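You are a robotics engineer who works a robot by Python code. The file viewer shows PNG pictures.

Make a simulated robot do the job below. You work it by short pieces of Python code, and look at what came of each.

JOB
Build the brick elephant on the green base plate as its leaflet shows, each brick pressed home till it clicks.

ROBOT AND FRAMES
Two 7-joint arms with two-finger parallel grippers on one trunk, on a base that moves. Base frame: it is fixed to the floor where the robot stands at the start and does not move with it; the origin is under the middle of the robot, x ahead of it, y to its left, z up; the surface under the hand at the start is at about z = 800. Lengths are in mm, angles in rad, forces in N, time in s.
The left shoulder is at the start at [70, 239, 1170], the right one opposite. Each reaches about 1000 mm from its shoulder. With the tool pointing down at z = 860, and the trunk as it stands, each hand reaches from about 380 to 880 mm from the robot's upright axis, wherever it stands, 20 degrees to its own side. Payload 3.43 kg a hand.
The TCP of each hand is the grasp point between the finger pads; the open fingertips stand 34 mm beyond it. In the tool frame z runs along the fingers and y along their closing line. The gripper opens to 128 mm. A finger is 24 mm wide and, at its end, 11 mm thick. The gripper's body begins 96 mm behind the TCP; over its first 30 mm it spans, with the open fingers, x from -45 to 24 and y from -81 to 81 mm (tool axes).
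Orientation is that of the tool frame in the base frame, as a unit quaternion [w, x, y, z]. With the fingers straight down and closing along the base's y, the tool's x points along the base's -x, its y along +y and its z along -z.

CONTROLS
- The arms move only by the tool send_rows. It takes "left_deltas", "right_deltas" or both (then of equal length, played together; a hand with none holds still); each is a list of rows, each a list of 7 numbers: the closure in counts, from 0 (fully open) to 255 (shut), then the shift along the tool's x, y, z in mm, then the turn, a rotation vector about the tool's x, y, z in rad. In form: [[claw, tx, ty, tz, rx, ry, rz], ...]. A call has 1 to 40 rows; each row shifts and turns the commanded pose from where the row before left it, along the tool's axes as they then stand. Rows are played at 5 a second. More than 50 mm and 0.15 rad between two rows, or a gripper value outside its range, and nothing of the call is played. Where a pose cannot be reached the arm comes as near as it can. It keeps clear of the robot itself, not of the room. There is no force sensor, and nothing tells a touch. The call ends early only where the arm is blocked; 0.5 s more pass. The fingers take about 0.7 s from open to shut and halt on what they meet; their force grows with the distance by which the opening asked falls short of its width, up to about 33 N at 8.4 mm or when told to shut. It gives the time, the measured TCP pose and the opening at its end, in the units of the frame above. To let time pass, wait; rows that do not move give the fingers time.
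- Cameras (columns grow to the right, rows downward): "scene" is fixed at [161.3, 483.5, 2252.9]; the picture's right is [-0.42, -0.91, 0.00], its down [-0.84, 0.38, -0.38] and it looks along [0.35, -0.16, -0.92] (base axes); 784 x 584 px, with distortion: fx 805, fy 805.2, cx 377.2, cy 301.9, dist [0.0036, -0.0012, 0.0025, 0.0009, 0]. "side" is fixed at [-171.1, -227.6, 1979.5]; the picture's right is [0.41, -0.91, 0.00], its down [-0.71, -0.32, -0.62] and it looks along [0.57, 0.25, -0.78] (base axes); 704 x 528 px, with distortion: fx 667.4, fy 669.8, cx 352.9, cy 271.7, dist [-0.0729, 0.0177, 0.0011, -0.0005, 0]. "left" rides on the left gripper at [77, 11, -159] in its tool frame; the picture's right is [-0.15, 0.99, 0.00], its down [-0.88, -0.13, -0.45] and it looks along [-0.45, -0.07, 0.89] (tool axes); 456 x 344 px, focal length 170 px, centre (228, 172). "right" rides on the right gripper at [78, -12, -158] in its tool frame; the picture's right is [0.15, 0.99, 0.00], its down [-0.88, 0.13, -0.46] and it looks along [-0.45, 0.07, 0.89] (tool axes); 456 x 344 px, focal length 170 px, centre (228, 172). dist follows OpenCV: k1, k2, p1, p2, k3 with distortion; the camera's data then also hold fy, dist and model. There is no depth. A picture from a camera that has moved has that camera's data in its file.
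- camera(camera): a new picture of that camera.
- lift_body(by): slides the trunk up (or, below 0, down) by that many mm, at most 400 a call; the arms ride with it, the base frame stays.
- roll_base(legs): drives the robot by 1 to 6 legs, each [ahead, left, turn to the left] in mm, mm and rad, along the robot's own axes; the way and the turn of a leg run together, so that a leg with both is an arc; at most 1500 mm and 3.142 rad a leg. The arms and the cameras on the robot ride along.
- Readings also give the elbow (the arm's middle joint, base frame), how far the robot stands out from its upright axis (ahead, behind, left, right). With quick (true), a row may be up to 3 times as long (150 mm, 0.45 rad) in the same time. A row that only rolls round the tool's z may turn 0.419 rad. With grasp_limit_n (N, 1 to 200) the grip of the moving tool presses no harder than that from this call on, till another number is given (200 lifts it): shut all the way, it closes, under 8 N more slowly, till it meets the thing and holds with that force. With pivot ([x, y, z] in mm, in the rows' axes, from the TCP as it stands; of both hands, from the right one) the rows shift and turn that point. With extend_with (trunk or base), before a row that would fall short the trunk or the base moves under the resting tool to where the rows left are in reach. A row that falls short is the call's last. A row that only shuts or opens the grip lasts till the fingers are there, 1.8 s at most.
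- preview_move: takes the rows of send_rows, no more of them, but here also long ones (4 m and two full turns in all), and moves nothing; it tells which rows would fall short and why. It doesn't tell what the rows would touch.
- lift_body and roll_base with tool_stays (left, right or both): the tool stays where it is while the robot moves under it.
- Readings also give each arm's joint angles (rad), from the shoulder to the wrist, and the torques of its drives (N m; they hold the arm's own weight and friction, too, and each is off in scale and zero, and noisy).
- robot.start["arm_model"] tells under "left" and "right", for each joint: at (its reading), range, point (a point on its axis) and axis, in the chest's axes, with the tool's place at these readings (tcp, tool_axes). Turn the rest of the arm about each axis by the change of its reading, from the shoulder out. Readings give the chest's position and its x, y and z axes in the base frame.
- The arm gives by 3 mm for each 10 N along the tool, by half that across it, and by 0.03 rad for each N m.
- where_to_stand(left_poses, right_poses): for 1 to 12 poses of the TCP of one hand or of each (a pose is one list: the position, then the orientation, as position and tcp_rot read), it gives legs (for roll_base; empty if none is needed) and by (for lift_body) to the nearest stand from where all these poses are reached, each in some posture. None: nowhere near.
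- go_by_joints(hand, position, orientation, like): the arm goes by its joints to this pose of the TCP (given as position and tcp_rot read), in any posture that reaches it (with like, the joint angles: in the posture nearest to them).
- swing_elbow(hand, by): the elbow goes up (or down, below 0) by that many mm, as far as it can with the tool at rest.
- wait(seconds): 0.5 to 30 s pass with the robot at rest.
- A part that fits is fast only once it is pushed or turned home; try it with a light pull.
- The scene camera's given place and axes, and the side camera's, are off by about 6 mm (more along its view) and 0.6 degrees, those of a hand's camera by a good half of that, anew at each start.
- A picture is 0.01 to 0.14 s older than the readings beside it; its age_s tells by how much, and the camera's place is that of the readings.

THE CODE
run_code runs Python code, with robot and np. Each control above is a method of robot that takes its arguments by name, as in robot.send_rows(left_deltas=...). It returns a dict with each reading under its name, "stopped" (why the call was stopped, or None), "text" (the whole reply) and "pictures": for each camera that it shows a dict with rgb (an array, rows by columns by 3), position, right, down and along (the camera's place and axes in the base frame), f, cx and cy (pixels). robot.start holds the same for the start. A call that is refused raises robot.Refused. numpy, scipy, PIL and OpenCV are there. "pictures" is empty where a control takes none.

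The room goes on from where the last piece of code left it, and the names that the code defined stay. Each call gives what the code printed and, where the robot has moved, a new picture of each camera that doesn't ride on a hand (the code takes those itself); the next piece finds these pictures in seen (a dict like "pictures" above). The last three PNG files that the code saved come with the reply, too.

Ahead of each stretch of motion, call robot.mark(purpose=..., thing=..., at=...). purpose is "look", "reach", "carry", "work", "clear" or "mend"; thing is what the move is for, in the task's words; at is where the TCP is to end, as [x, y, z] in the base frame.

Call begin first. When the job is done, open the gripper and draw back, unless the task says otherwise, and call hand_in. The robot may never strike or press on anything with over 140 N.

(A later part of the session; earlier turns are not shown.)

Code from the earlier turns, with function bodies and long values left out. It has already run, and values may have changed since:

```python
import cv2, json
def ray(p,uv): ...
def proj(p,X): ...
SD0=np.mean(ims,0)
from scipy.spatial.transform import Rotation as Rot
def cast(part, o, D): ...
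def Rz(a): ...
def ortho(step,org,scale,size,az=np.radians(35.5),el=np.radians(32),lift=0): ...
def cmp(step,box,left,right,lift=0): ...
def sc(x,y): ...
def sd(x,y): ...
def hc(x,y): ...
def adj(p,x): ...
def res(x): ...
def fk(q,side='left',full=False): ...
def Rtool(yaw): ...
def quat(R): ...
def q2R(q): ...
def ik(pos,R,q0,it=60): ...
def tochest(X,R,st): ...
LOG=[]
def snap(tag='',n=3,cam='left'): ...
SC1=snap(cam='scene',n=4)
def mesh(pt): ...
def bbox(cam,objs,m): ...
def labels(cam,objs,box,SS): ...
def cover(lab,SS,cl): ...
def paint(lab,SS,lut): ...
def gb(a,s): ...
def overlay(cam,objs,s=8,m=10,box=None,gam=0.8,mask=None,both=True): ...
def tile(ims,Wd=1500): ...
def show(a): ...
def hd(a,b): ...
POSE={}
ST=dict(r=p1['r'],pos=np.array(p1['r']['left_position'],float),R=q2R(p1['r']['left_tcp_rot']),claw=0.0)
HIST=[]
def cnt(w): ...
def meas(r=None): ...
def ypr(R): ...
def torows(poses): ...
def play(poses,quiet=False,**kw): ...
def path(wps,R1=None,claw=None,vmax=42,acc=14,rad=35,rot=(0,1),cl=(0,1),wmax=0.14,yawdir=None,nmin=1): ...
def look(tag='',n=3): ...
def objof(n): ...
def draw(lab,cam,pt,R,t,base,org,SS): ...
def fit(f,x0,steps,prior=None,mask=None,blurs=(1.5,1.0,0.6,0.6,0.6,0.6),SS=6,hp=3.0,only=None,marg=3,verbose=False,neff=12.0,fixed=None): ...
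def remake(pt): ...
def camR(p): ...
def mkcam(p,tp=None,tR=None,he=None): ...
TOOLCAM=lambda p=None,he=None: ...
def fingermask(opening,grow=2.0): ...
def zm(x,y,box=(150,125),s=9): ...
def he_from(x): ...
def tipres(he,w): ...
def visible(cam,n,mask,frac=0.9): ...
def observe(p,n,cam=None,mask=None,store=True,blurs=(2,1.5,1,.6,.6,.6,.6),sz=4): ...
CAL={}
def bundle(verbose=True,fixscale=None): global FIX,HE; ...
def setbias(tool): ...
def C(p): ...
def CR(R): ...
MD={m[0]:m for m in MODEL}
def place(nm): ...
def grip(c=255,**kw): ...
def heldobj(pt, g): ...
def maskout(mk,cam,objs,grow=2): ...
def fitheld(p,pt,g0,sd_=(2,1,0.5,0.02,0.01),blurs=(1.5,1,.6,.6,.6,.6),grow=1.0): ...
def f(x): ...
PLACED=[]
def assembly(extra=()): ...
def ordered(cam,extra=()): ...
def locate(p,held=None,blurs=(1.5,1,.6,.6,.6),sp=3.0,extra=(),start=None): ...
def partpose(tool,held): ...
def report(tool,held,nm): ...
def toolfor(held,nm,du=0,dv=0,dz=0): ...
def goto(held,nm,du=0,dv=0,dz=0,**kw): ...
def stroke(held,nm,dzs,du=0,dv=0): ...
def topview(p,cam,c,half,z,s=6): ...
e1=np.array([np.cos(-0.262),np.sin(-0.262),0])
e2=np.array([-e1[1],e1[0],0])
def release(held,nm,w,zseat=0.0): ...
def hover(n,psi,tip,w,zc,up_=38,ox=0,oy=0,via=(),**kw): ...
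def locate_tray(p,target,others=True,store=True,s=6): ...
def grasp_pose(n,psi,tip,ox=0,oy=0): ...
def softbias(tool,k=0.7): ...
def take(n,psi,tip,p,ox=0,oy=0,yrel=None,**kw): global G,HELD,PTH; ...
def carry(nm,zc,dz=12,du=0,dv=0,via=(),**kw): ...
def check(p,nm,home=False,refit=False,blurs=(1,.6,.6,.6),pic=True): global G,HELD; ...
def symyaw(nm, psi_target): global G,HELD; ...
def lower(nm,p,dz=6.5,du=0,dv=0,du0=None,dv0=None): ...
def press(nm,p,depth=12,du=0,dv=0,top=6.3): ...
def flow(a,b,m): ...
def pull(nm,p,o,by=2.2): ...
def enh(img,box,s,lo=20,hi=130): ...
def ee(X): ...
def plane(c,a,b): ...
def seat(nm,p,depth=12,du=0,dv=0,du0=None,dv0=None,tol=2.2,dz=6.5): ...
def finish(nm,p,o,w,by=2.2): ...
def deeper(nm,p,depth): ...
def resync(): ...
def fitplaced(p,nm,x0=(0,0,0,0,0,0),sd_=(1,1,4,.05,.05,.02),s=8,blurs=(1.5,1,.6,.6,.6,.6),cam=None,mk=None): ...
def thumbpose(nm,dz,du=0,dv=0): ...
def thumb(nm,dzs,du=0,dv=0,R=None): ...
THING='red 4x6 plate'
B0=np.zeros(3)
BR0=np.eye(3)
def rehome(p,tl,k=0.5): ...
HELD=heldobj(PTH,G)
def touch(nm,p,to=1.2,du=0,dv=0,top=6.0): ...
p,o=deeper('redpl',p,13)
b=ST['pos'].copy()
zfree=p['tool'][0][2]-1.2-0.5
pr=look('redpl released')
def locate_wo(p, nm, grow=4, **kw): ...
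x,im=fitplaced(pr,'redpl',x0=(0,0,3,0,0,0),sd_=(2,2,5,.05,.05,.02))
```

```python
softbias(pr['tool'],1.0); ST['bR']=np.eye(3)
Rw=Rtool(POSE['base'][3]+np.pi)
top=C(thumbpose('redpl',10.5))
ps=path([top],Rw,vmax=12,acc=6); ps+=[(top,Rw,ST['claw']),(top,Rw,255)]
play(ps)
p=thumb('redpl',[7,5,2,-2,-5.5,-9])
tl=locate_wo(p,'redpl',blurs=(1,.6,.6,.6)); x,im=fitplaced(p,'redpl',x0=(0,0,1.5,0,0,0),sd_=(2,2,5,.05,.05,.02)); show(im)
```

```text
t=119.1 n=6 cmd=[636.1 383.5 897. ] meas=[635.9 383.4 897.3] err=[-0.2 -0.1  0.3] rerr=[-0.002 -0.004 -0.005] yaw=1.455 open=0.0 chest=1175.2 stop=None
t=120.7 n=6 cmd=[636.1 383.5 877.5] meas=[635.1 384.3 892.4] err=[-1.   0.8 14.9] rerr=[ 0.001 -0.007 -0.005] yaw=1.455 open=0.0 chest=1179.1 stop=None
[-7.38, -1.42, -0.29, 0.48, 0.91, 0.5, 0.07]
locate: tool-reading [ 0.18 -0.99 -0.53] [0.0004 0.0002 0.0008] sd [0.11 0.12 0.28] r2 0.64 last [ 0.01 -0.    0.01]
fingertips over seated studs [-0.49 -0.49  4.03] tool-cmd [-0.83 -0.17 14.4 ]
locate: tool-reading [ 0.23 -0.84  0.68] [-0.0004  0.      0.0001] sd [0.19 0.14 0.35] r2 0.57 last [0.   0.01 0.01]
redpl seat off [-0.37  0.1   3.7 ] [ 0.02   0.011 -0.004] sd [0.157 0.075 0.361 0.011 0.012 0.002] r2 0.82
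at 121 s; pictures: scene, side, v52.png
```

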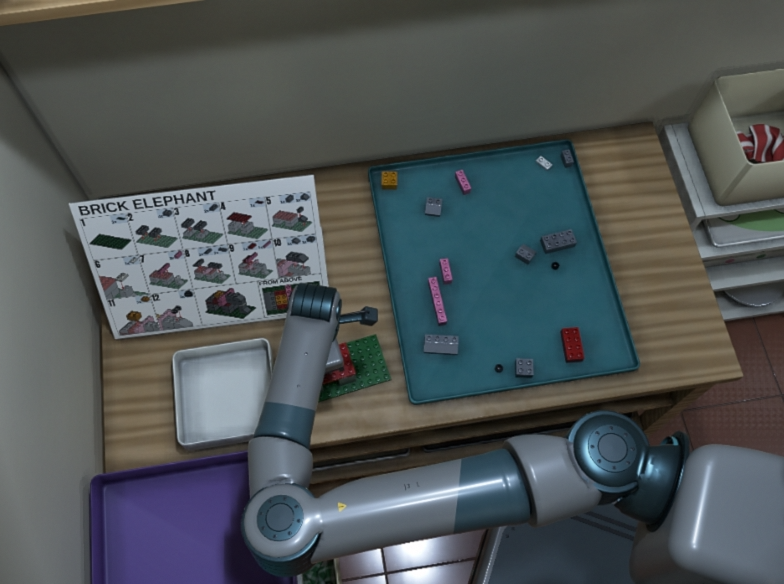

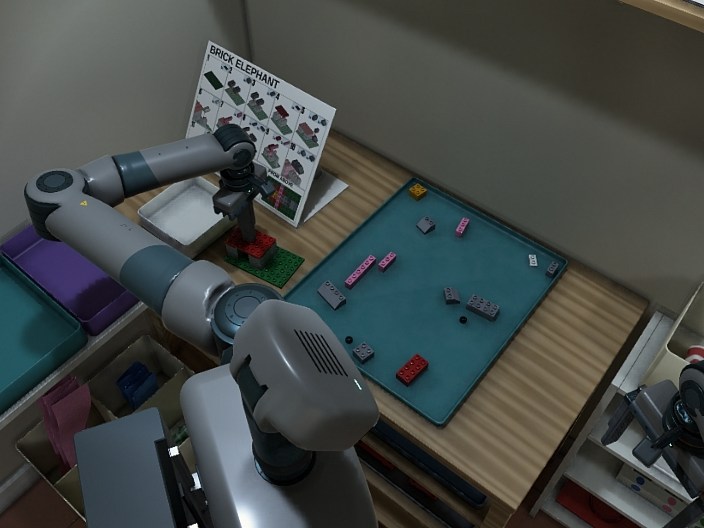

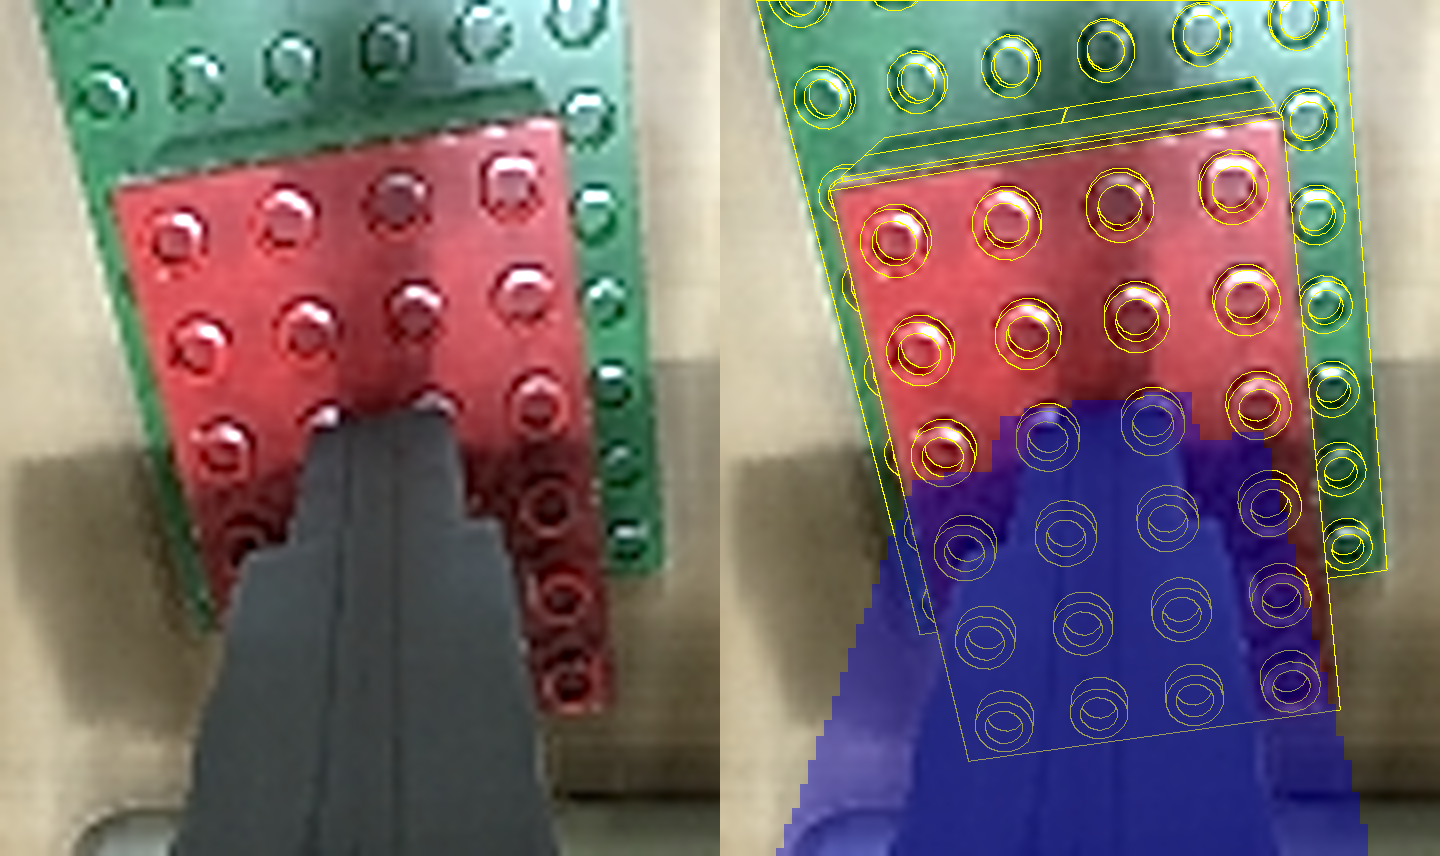

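```python
def forceest(r,ref):
    q=np.array(r['left_joint angles']); pos,Rt,pts,axs=fk(q,full=True); Jv=np.cross(axs,pos-pts)/1000
    dt=np.array(r['left_joint torques'])-np.array(ref); return np.round(np.linalg.lstsq(Jv[:6],dt[:6],rcond=None)[0],1)
ref=HIST[-2]['r']['left_joint torques']; print(ref,forceest(ST['r'],ref))
p=thumb('redpl',[-12,-15,-17.5]); print(forceest(ST['r'],ref))
tl=locate_wo(p,'redpl',blurs=(1,.6,.6,.6)); x,im=fitplaced(p,'redpl',x0=(0,0,1.5,0,0,0),sd_=(2,2,5,.05,.05,.02))
```

```text
[-4.96, 1.64, 8.33, -0.53, 0.07, -0.08, 0.05] [  4.1  -2.8 -27.2]
t=121.5 n=3 cmd=[636.1 383.5 869. ] meas=[635.7 384.1 890.2] err=[-0.4  0.6 21.2] rerr=[ 0.002 -0.011 -0.002] yaw=1.458 open=0.0 chest=1179.3 stop=None
[-7.76, -3.0, -3.46, 1.25, 1.57, 0.91, 0.06]
locate: tool-reading [-0.55 -0.79 -0.36] [ 0.0005  0.0004 -0.0026] sd [0.1  0.11 0.25] r2 0.65 last [-0.01 -0.01 -0.  ]
fingertips over seated studs [-0.47 -0.61  2.  ] tool-cmd [-0.95 -0.17 20.87]
[  6.7  -4.7 -37.3]
locate: tool-reading [-0.54 -0.69  0.52] [-0.      0.0002 -0.0029] sd [0.2  0.14 0.37] r2 0.55 last [-0.01 -0.02  0.09]
redpl seat off [-0.25  0.12  1.57] [ 0.022  0.001 -0.003] sd [0.149 0.072 0.351 0.01  0.012 0.002] r2 0.83
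at 122 s; pictures: scene, side
```

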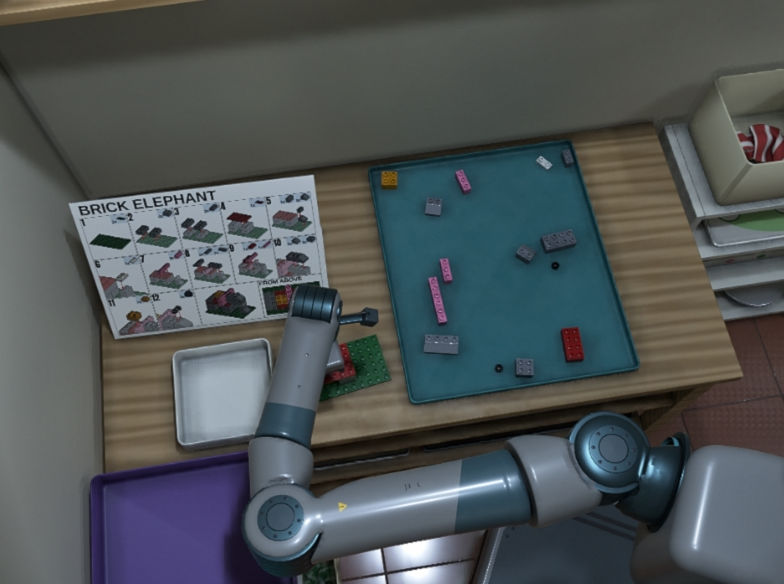

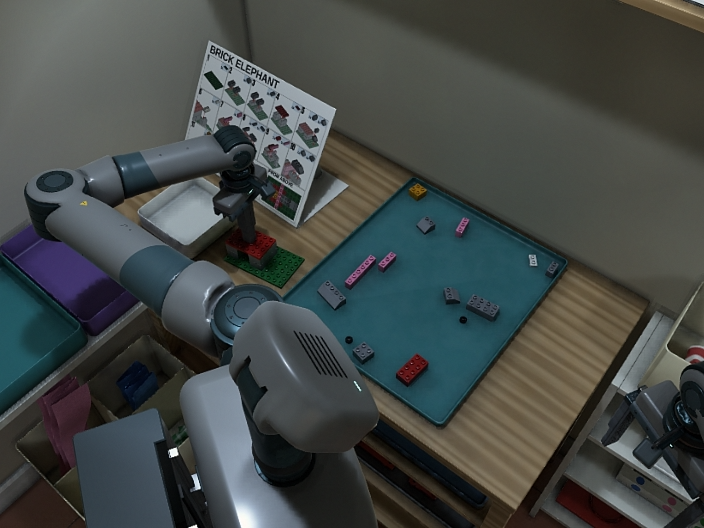

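```python
p=thumb('redpl',[-20.5,-23.5]); print(forceest(ST['r'],ref))
tl=locate_wo(p,'redpl',blurs=(1,.6,.6,.6)); x,im=fitplaced(p,'redpl',x0=(0,0,0.5,0,0,0),sd_=(2,2,5,.05,.05,.02))
```

```text
t=122.2 n=2 cmd=[636.1 383.5 863. ] meas=[635.8 384.  889.9] err=[-0.3  0.5 26.9] rerr=[ 0.005 -0.009 -0.005] yaw=1.455 open=0.0 chest=1178.6 stop=None
[-8.38, -3.46, -6.88, 1.79, 1.88, 1.11, 0.0]
locate: tool-reading [-0.49 -0.9  -0.01] [0.0002 0.0003 0.0003] sd [0.1  0.11 0.25] r2 0.66 last [-0.01 -0.02  0.04]
fingertips over seated studs [-0.29 -0.43  2.06] tool-cmd [-0.79 -0.37 26.92]
[  7.2  -6.2 -46.8]
locate: tool-reading [-0.36 -0.85  0.54] [-0.0001  0.0001 -0.0012] sd [0.2  0.14 0.35] r2 0.55 last [ 0.   -0.02  0.04]
redpl seat off [-0.09  0.2   1.58] [ 0.016  0.004 -0.004] sd [0.143 0.073 0.367 0.01  0.012 0.002] r2 0.82
at 122 s; pictures: scene, side
```

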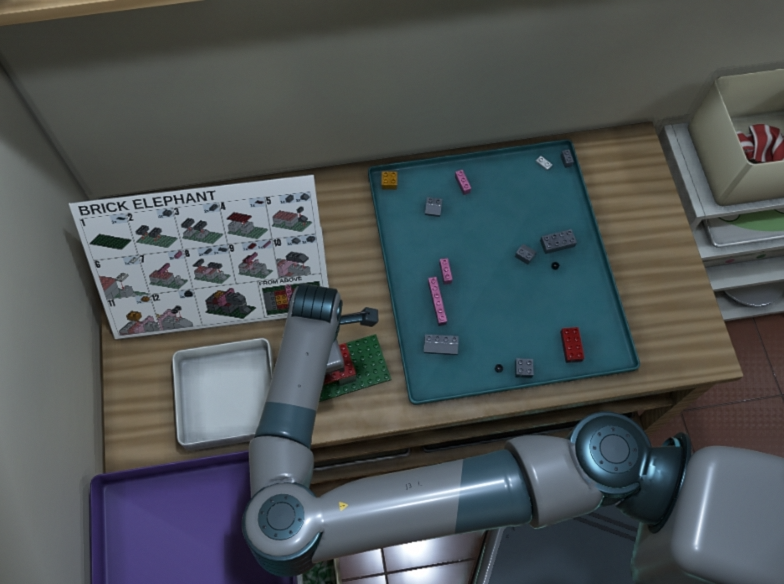

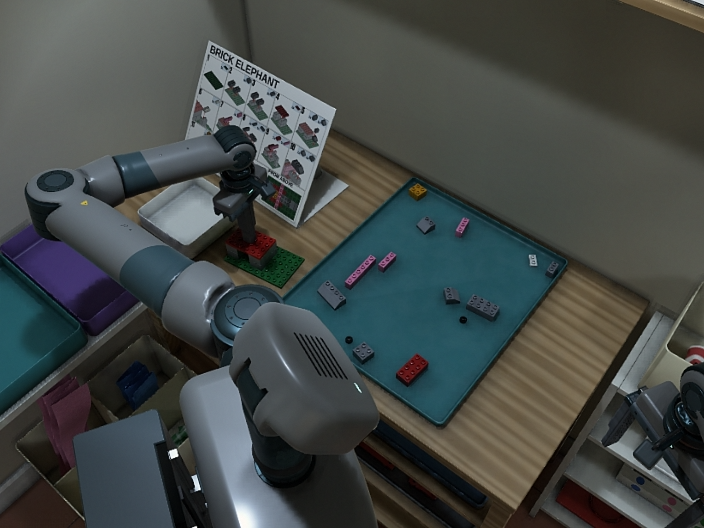

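```python
PLACED.append('redpl'); ST['b']=B0.copy(); ST['bR']=BR0
THING='grey 2x2 slope'
psi=POSE['s22b'][3]
p=hover('s22b',psi,7.8,46,925,ox=-1.5,rot=(0.11,0.97),cl=(0.25,0.7))
locate_tray(p,'s22b'); print(ST['r']['left_joint angles'])
```

```text
t=127.5 n=24 cmd=[703.4 -74.5 883.6] meas=[701.8 -72.8 885.4] err=[-1.6  1.7  1.8] rerr=[ 0.004 -0.005  0.001] yaw=-1.033 open=46.2 chest=1178.4 stop=None
redbr 0.85, p3a 0.87, p3b 0.92, s22a 0.93, s22b 0.73, 
target resid [-0.258  0.198  0.359  0.002]
tool-reading [ 0.31 -0.79 -0.77] tool-cmd [-1.26  0.94  1.06] s22b [704.098 -75.766 803.741  -1.033] HE [  75.81   14.01 -157.3 ]
[1.466, 1.175, -1.592, 1.958, 1.482, -1.478, 0.524]
at 128 s; pictures: scene, side, v53.png
```

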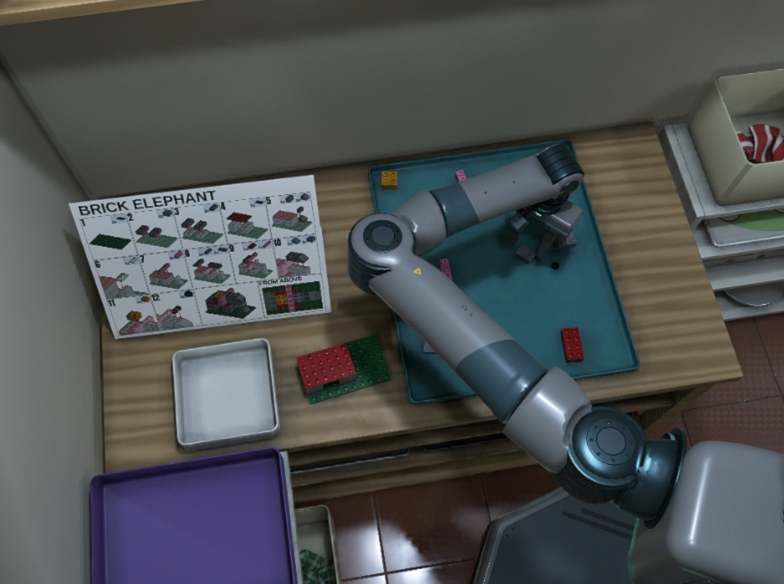

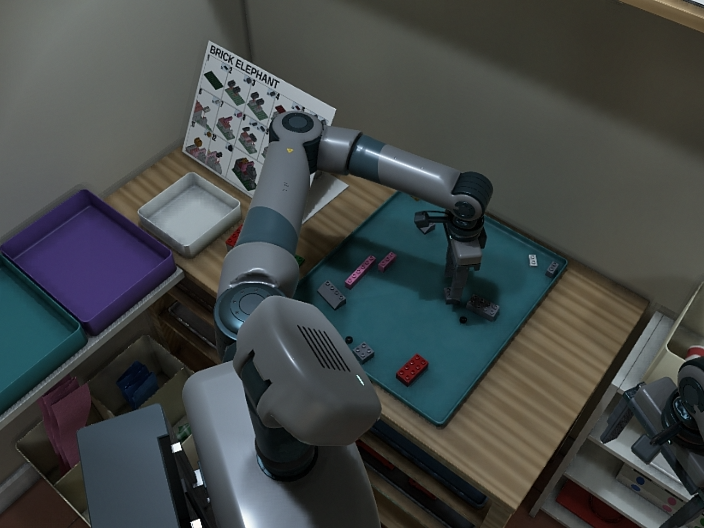

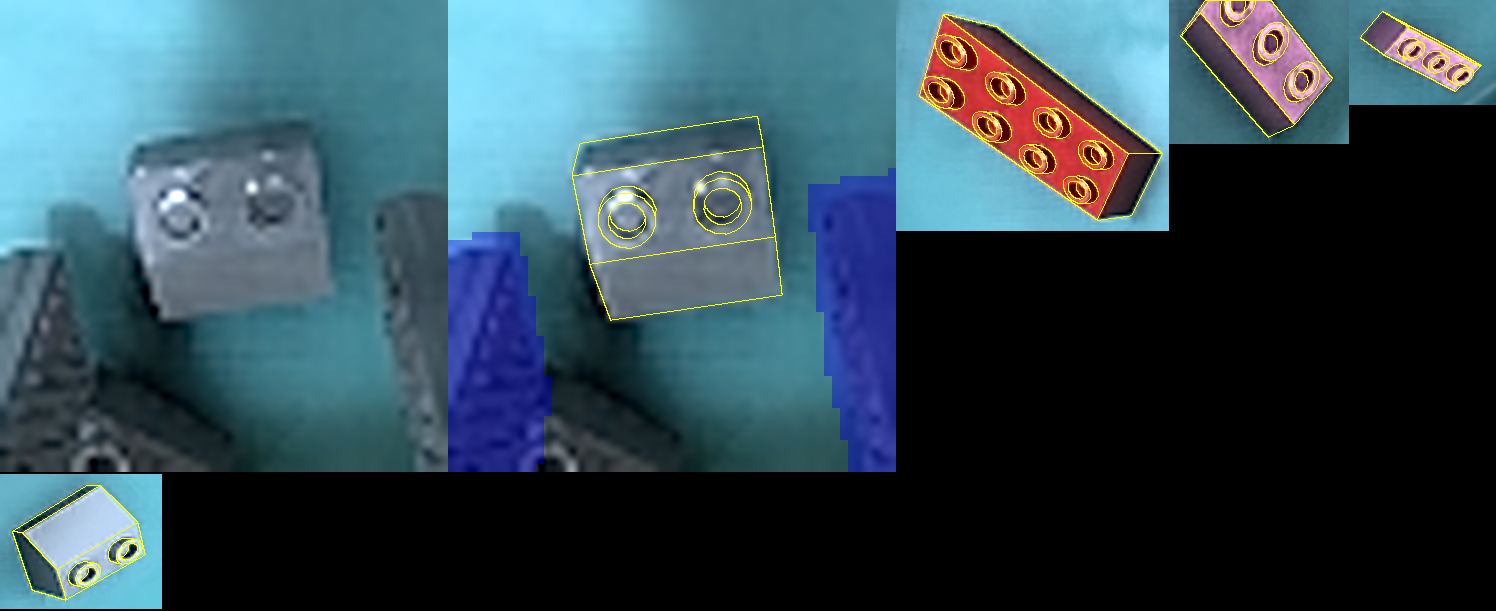

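```python
psi=POSE['s22b'][3]
q=take('s22b',psi,7.8,p,ox=-1.5)
symyaw('trunk0',-1.68); ST['b']=B0.copy()
p=carry('trunk0',900,dz=12)
o=check(p,'trunk0',home=True,refit=True)
```

```text
t=129.0 n=5 cmd=[704.2 -75.1 844.8] meas=[703.  -75.2 845.3] err=[-1.2 -0.1  0.5] rerr=[ 0.001 -0.004  0.003] yaw=-1.031 open=46.2 chest=1178.4 stop=None
t=129.6 n=1 cmd=[704.2 -75.1 844.8] meas=[703.9 -73.2 844.5] err=[-0.3  1.9 -0.3] rerr=[ 0.001 -0.004  0.003] yaw=-1.031 open=30.5 chest=1178.4 stop=None
1 parts; tool-reading [-0.41 -0.    0.5 ] tool-target [ 0.16  1.28 -0.55] [ 0.0008 -0.0021]
held [ 2.534  0.    41.298  0.     0.   ] -> [ 1.57  -0.144 41.299  0.006 -0.001] [0.15 0.18 0.05 0.01 0.  ] 0.55
t=132.9 n=14 cmd=[625.4 288.9 858.3] meas=[624.6 290.5 857.9] err=[-0.8  1.6 -0.4] rerr=[-0.001  0.003  0.001] yaw=-1.687 open=30.5 chest=1166.6 stop=None
held now [ 1.601 -0.045 41.3    0.005 -0.001] [0.19 0.21 0.05 0.01 0.  ] 0.51
locate: tool-reading [-0.7  -0.36  0.21] [-0.0006 -0.0007 -0.0002] sd [0.1  0.05 0.15] r2 0.63 last [-0.01 -0.    0.01]
plate moved [ 1.08 -0.45] 0.0002
trunk0 off (u,v,z) [-1.   -1.61 11.78] tilt u,v, yaw [-0.0021 -0.0012  0.0002]
tool-cmd [-0.4   0.81 -0.22]
at 133 s; pictures: scene, side, v54.png, v55.png
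```

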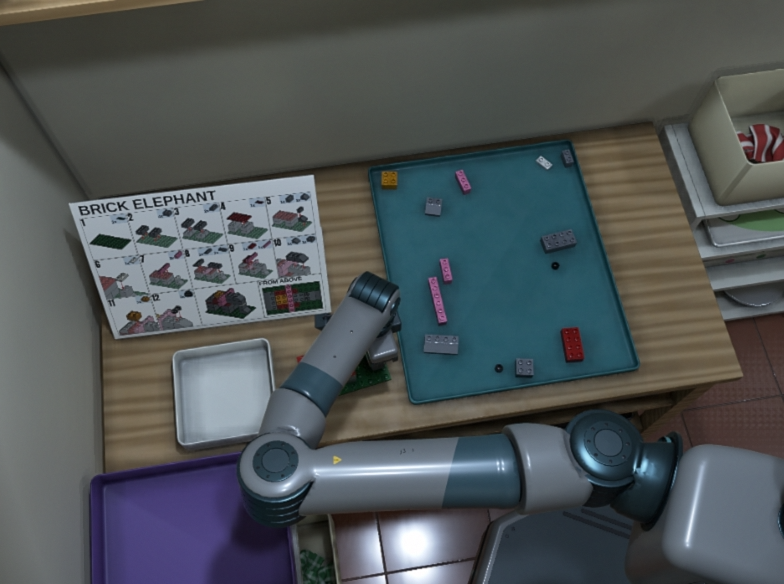

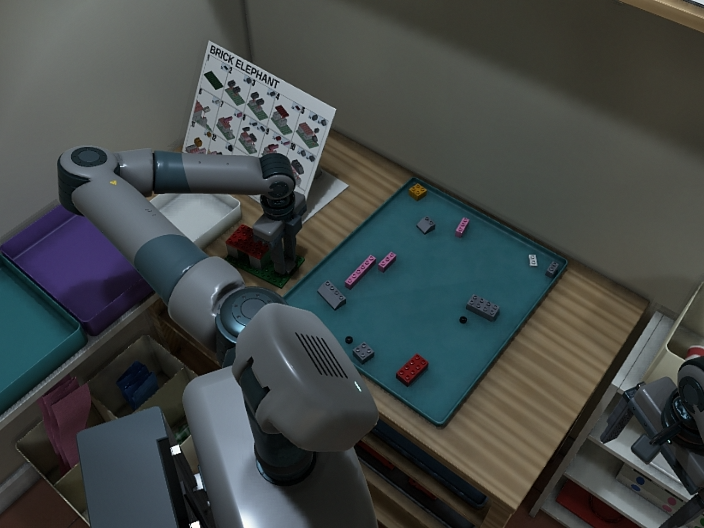

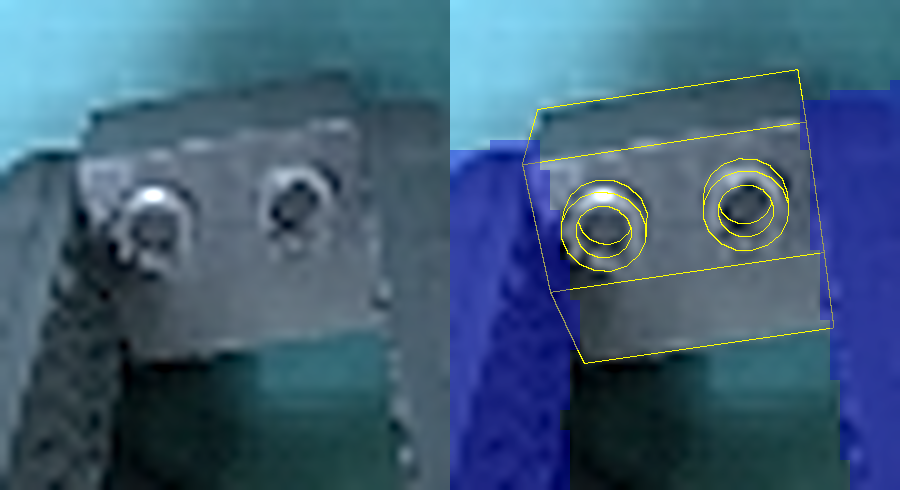

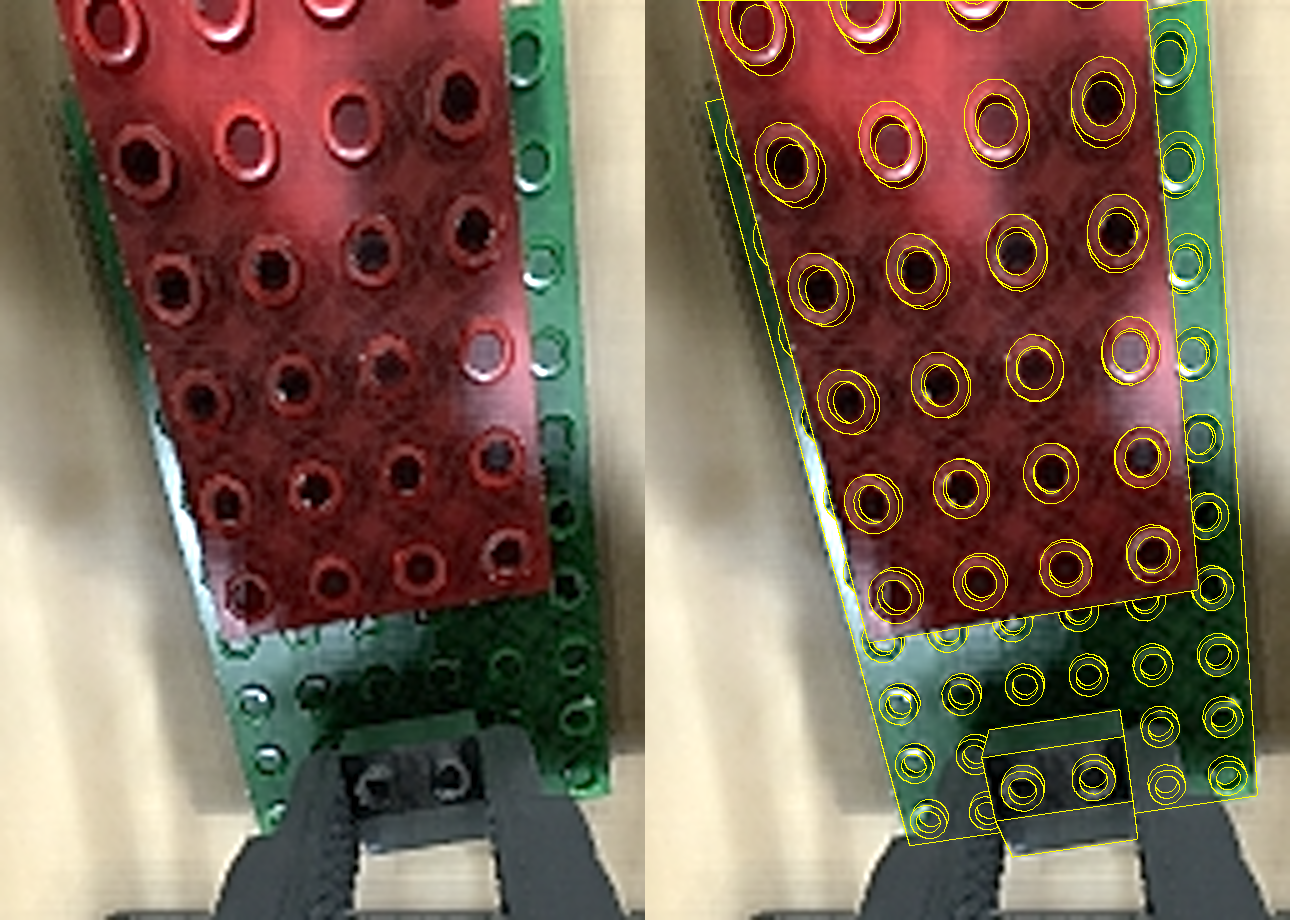

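```python
def audit(p,nm,held=None,sd_=(.2,.2,4,.03,.03,.003),show_=False):
    # fit camera and one part's seat together
    tp,tR=p['tool']; mk=fingermask(p['r']['left_opening']+1)
    if held is not None: mk=maskout(mk,TOOLCAM(p),[held])
    objs,names=ordered(mkcam(p),[] if nm in PLACED else [nm]); i=names.index(nm); pt,R,t=objs[i]; Rb=Rz(POSE['base'][3])
    def f(x):
        o=list(objs); o[i]=(pt,Rot.from_rotvec(Rb@x[3:6]).as_matrix()@R,t+Rb@x[:3]); return mkcam(p,tp+x[6:9],Rot.from_rotvec(x[9:]).as_matrix()@tR),o
    k=0.4/max(pt['a'],pt['b'])
    x,cv,inf=fit(f,np.zeros(12),[.3,.3,.5,.02,.02,k,.4,.4,.5,.002,.002,.005],prior=(np.zeros(12),list(sd_)+[2,2,1.5,.0015,.0015,.01]),mask=mk,blurs=(1,.6,.6,.6,.6,.6),SS=5)
    print('audit',nm,np.round(x[:3],2),np.round(x[3:6],3),'sd',np.round(np.sqrt(np.diag(cv))[:6],3),'cam',np.round(x[6:9],2))
    return x
audit(p,'redpl',HELD)
p=lower('trunk0',p,6.5); o=check(p,'trunk0',pic=False); audit(p,'redpl',HELD)
p=touch('trunk0',p,to=-1); o=check(p,'trunk0',refit=True,pic=False)
```

```text
audit redpl [ 0.03  0.18 -0.35] [ 0.013  0.006 -0.001] sd [0.089 0.07  0.244 0.004 0.004 0.001] cam [ 0.01 -0.05 -0.21]
t=134.3 n=3 cmd=[626.8 287.8 853. ] meas=[627.4 287.7 853.9] err=[ 0.6 -0.1  0.9] rerr=[ 0.    -0.004  0.   ] yaw=-1.687 open=30.5 chest=1166.6 stop=None
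locate: tool-reading [-0.63 -0.47 -1.23] [-0.001  -0.0006 -0.0006] sd [0.1  0.04 0.15] r2 0.62 last [-0.   -0.   -0.01]
trunk0 off (u,v,z) [1.2  0.71 6.34] tilt u,v, yaw [ 0.0049  0.0002 -0.0004]
tool-cmd [ 0.01 -0.53 -0.36]
audit redpl [ 0.11  0.19 -0.36] [ 0.012  0.004 -0.001] sd [0.088 0.073 0.243 0.004 0.004 0.001] cam [ 0.01 -0.12 -0.45]
t=135.5 n=5 cmd=[626.4 289.  845.7] meas=[625.9 289.7 849.8] err=[-0.5  0.7  4.1] rerr=[-0.002 -0.002  0.   ] yaw=-1.687 open=30.5 chest=1166.1 stop=None
[-2.48, 3.75, 7.01, -0.7, -0.18, 0.09, 0.08]
held now [ 1.647  0.042 41.301  0.005 -0.001] [0.19 0.18 0.05 0.01 0.  ] 0.55
locate: tool-reading [ 0.06 -1.22 -0.31] [-0.0005 -0.0012  0.0006] sd [0.09 0.04 0.14] r2 0.64 last [ 0.01 -0.   -0.03]
trunk0 off (u,v,z) [ 0.19 -0.24  3.16] tilt u,v, yaw [ 0.0027 -0.0022  0.0008]
tool-cmd [-0.43 -0.54  3.79]
at 135 s; pictures: scene, side
```

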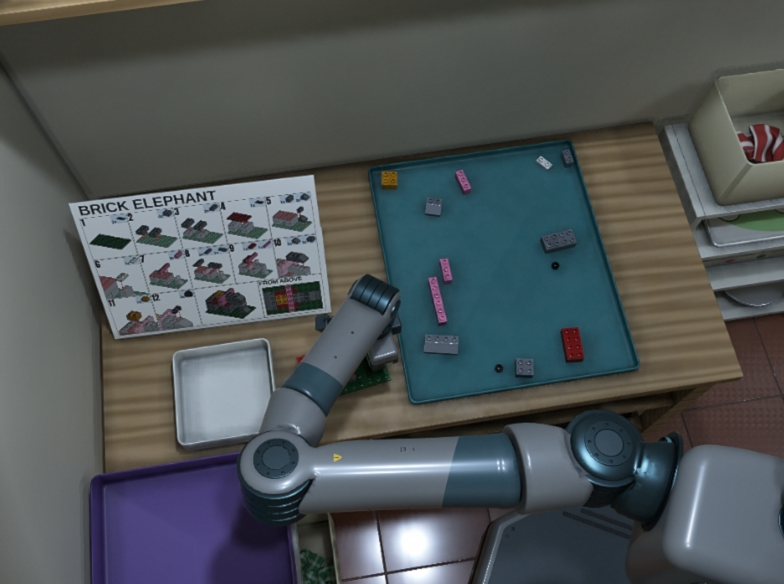

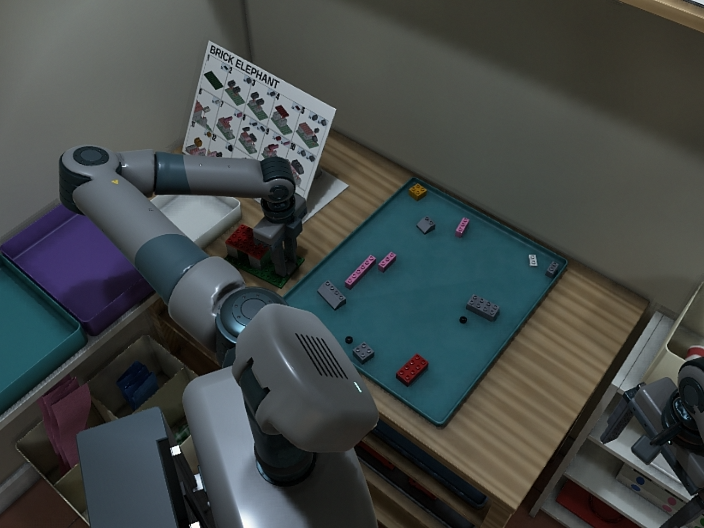

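```python
def deeper(nm,p,depth,pic=False):
    now=C(toolfor(HELD,nm)[0])[2]-ST['pos'][2]; b=ST['pos'].copy()
    r=play([(b-[0,0,d],ST['R'],ST['claw']) for d in np.linspace(0,depth-now,max(2,int(np.ceil((depth-now)/3.5)))+1)[1:]]); print(r['left_joint torques'],r['left_opening'])
    if r['stopped']: resync()
    q=look('deeper '+nm); o=check(q,nm,refit=True,pic=pic)
    return q,o
p,o=deeper('trunk0',p,12,pic=True)
```

```text
t=136.5 n=4 cmd=[626.4 289.  834.7] meas=[625.5 288.7 846.1] err=[-0.9 -0.3 11.4] rerr=[ 0.002 -0.004  0.   ] yaw=-1.687 open=30.5 chest=1165.6 stop=None
[-4.89, 0.29, 2.02, -0.31, 0.39, 0.87, 0.01] 30.5
held now [ 1.724  0.117 41.302  0.006 -0.001] [0.21 0.18 0.05 0.01 0.  ] 0.49
locate: tool-reading [ 0.46 -0.43  0.2 ] [ 0.     -0.0008  0.0003] sd [0.09 0.04 0.14] r2 0.64 last [ 0.03 -0.   -0.04]
trunk0 off (u,v,z) [ 0.28 -0.11 -0.04] tilt u,v, yaw [0.0035 0.0023 0.0006]
tool-cmd [-0.43 -0.75 11.61]
at 137 s; pictures: scene, side, v56.png
```

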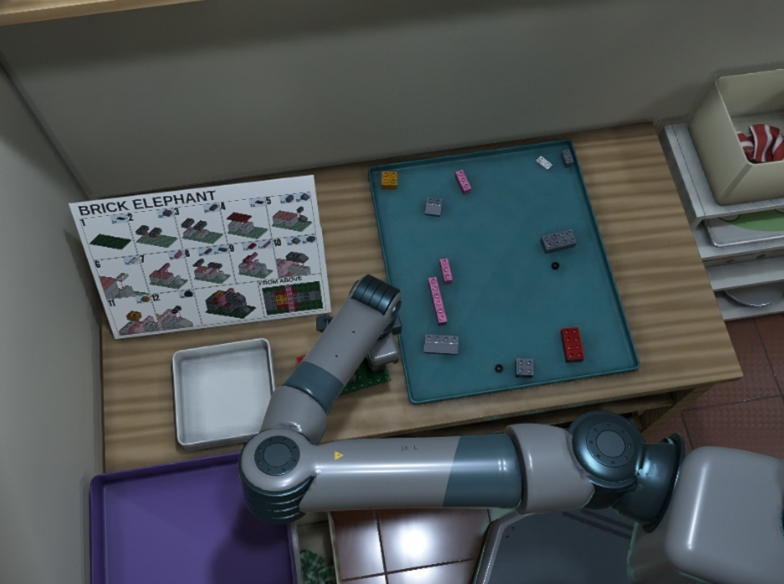

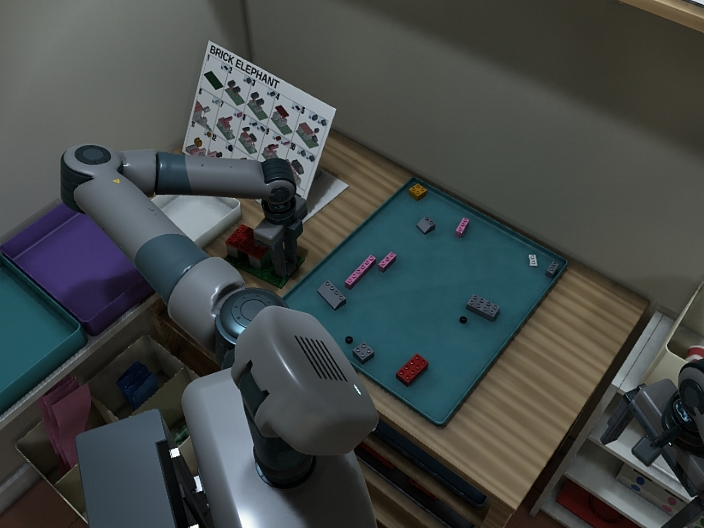

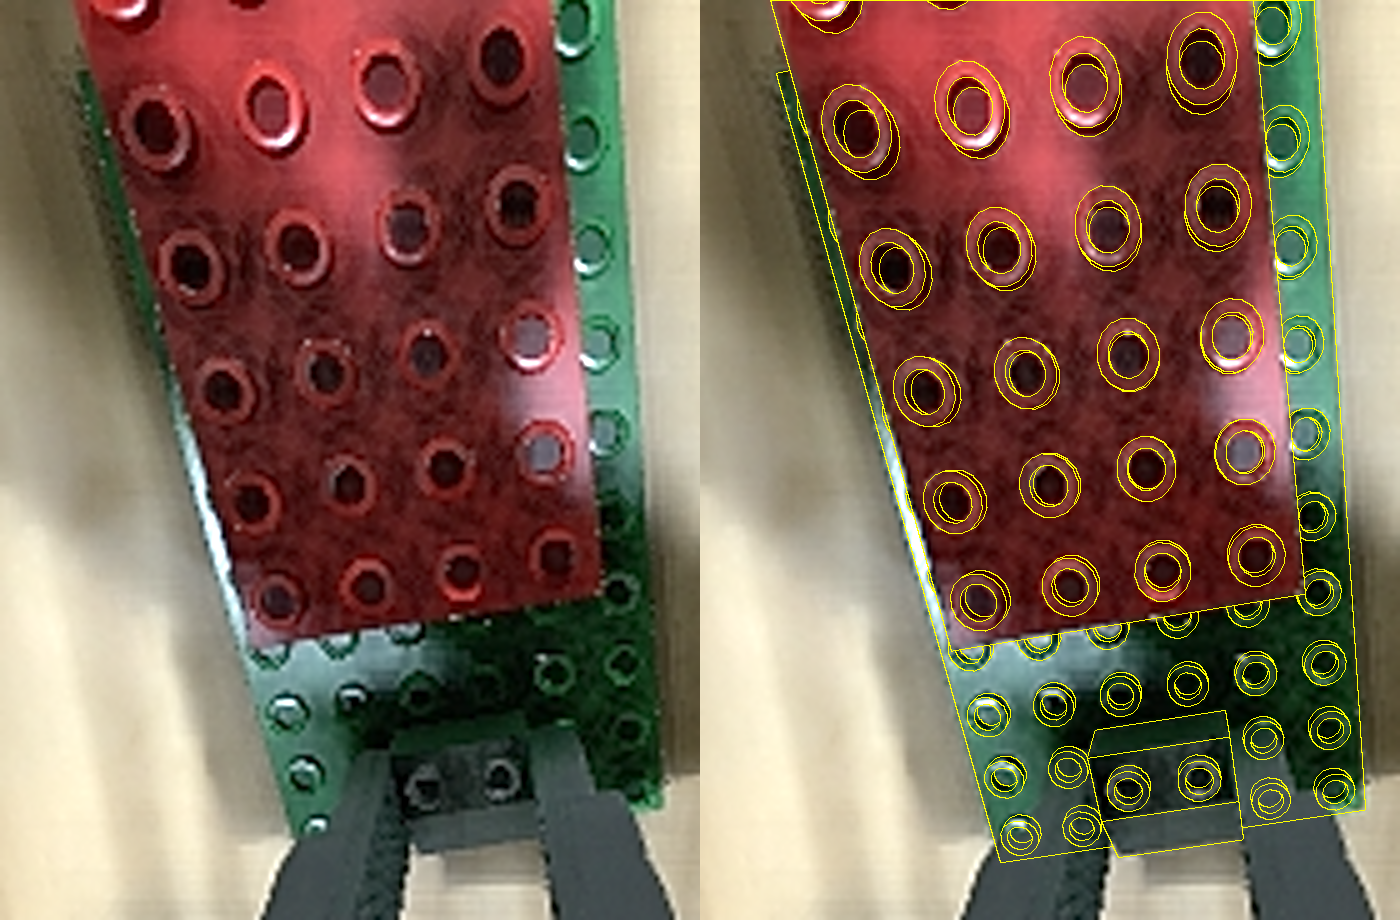

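```python
P_SEAT,O_SEAT=p,o
def etop(p,cam,a0,a1,b0,b1,z,s=7):
    a=np.arange(a0,a1,1/s); b=np.arange(b1,b0,-1/s); B_,A_=np.meshgrid(b,a[::-1])
    Pw=A_.ravel()[:,None]*e1+B_.ravel()[:,None]*e2+[0,0,z]
    uv=proj(cam,Pw).astype(np.float32).reshape(*A_.shape,2); im=cv2.remap(p['img'],uv[...,0],uv[...,1],cv2.INTER_CUBIC)
    im=(np.clip(im/130,0,1)**0.7*255).astype(np.uint8); im[::10*s,::4]=(255,255,0); im[::4,::10*s]=(255,255,0); return np.pad(im,((0,4),(0,4),(0,0)))
L1=[q for q in LOG if q['tag'] in('hover g22e','gripped g22e','hover redpl')]
show(tile([etop(q,mkcam(q),860,960,-60,10,z) for z in(817,) for q in L1],1600))
for n in['g12','white']: print(n,ee(POSE[n][:3]),round(POSE[n][3]+0.262,3),CAL[n])
c=TOOLCAM()
for uv in[(265,698),(1075,602),(165,808),(1183,700)]:
    d=ray(c,hc(*uv))[0]; print(uv,np.round(c['position']+d*(24-c['position'][0])/d[0],1),np.round(c['position']+d*(-96-c['position'][2])/d[2],1))
sn=snap(cam='scene'); sd2=snap(cam='side')
show(tile([enh(SC1['img'],(500,40,680,230),4,0,200),enh(SD0,(410,130,590,330),4,0,200)],1600))
```

```text
g12 [[903.  -26.2 803.7]] 4.77 [0.35955667 0.34978713 0.00917746]
white [[903.4  22.2 803.7]] -0.937 [0.2947803  0.27843605 0.00612003]
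(265, 698) [ 24.  -60.9 -98.1] [ 22.1 -63.6 -96. ]
(1075, 602) [ 24.   62.8 -98.4] [ 21.9  64.7 -96. ]
(165, 808) [  24.   -60.3 -116.3] [ -1.6 -97.1 -96. ]
(1183, 700) [  24.    62.5 -116.4] [ -1.8  86.6 -96. ]
at 137 s; pictures: v57.png, v58.png
```

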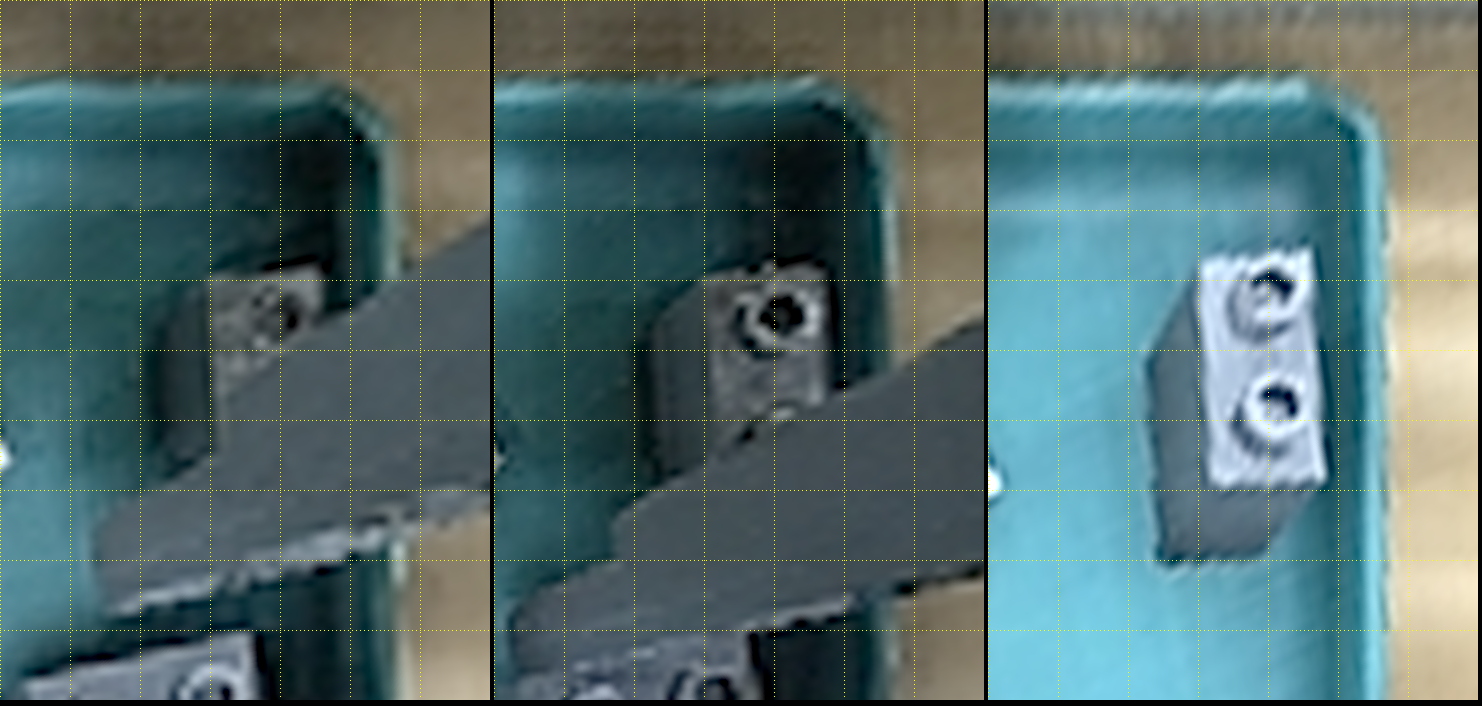

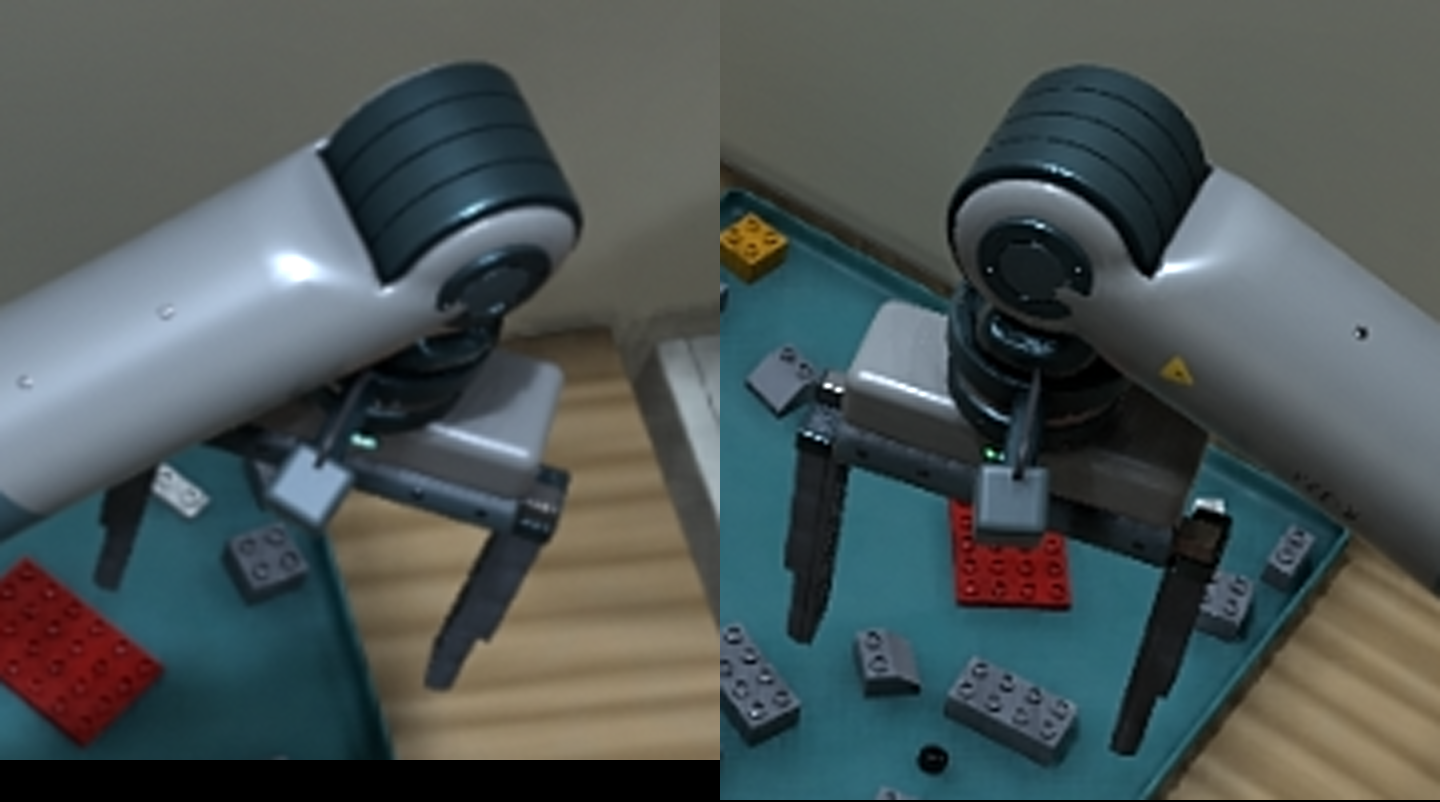

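```python
p,o=P_SEAT,O_SEAT
if finish('trunk0',p,o,44,by=1.5):
    THING='grey 1x2 brick'
    psi=POSE['g12'][3]-2*np.pi
    p=hover('g12',psi,7.5,56,895,ox=-2.5,oy=-9)
    locate_tray(p,'g12'); print(ST['r']['left_joint angles'],ee(p['tool'][0])); show(enh(p['img'],(0,0,456,344),3,0,150))
```

```text
t=137.8 n=3 cmd=[626.4 289.  848.2] meas=[626.3 288.8 848.3] err=[-0.1 -0.2  0.1] rerr=[-0.005  0.001 -0.003] yaw=-1.690 open=30.5 chest=1166.6 stop=None
pull: model moved in picture 0.25 (90%: 1.65) px, room 2.10 px [-2.19, 5.18, 8.73, 0.77, 0.0, -0.23, 0.01]
at 138 s; pictures: scene, side, v59.png
```

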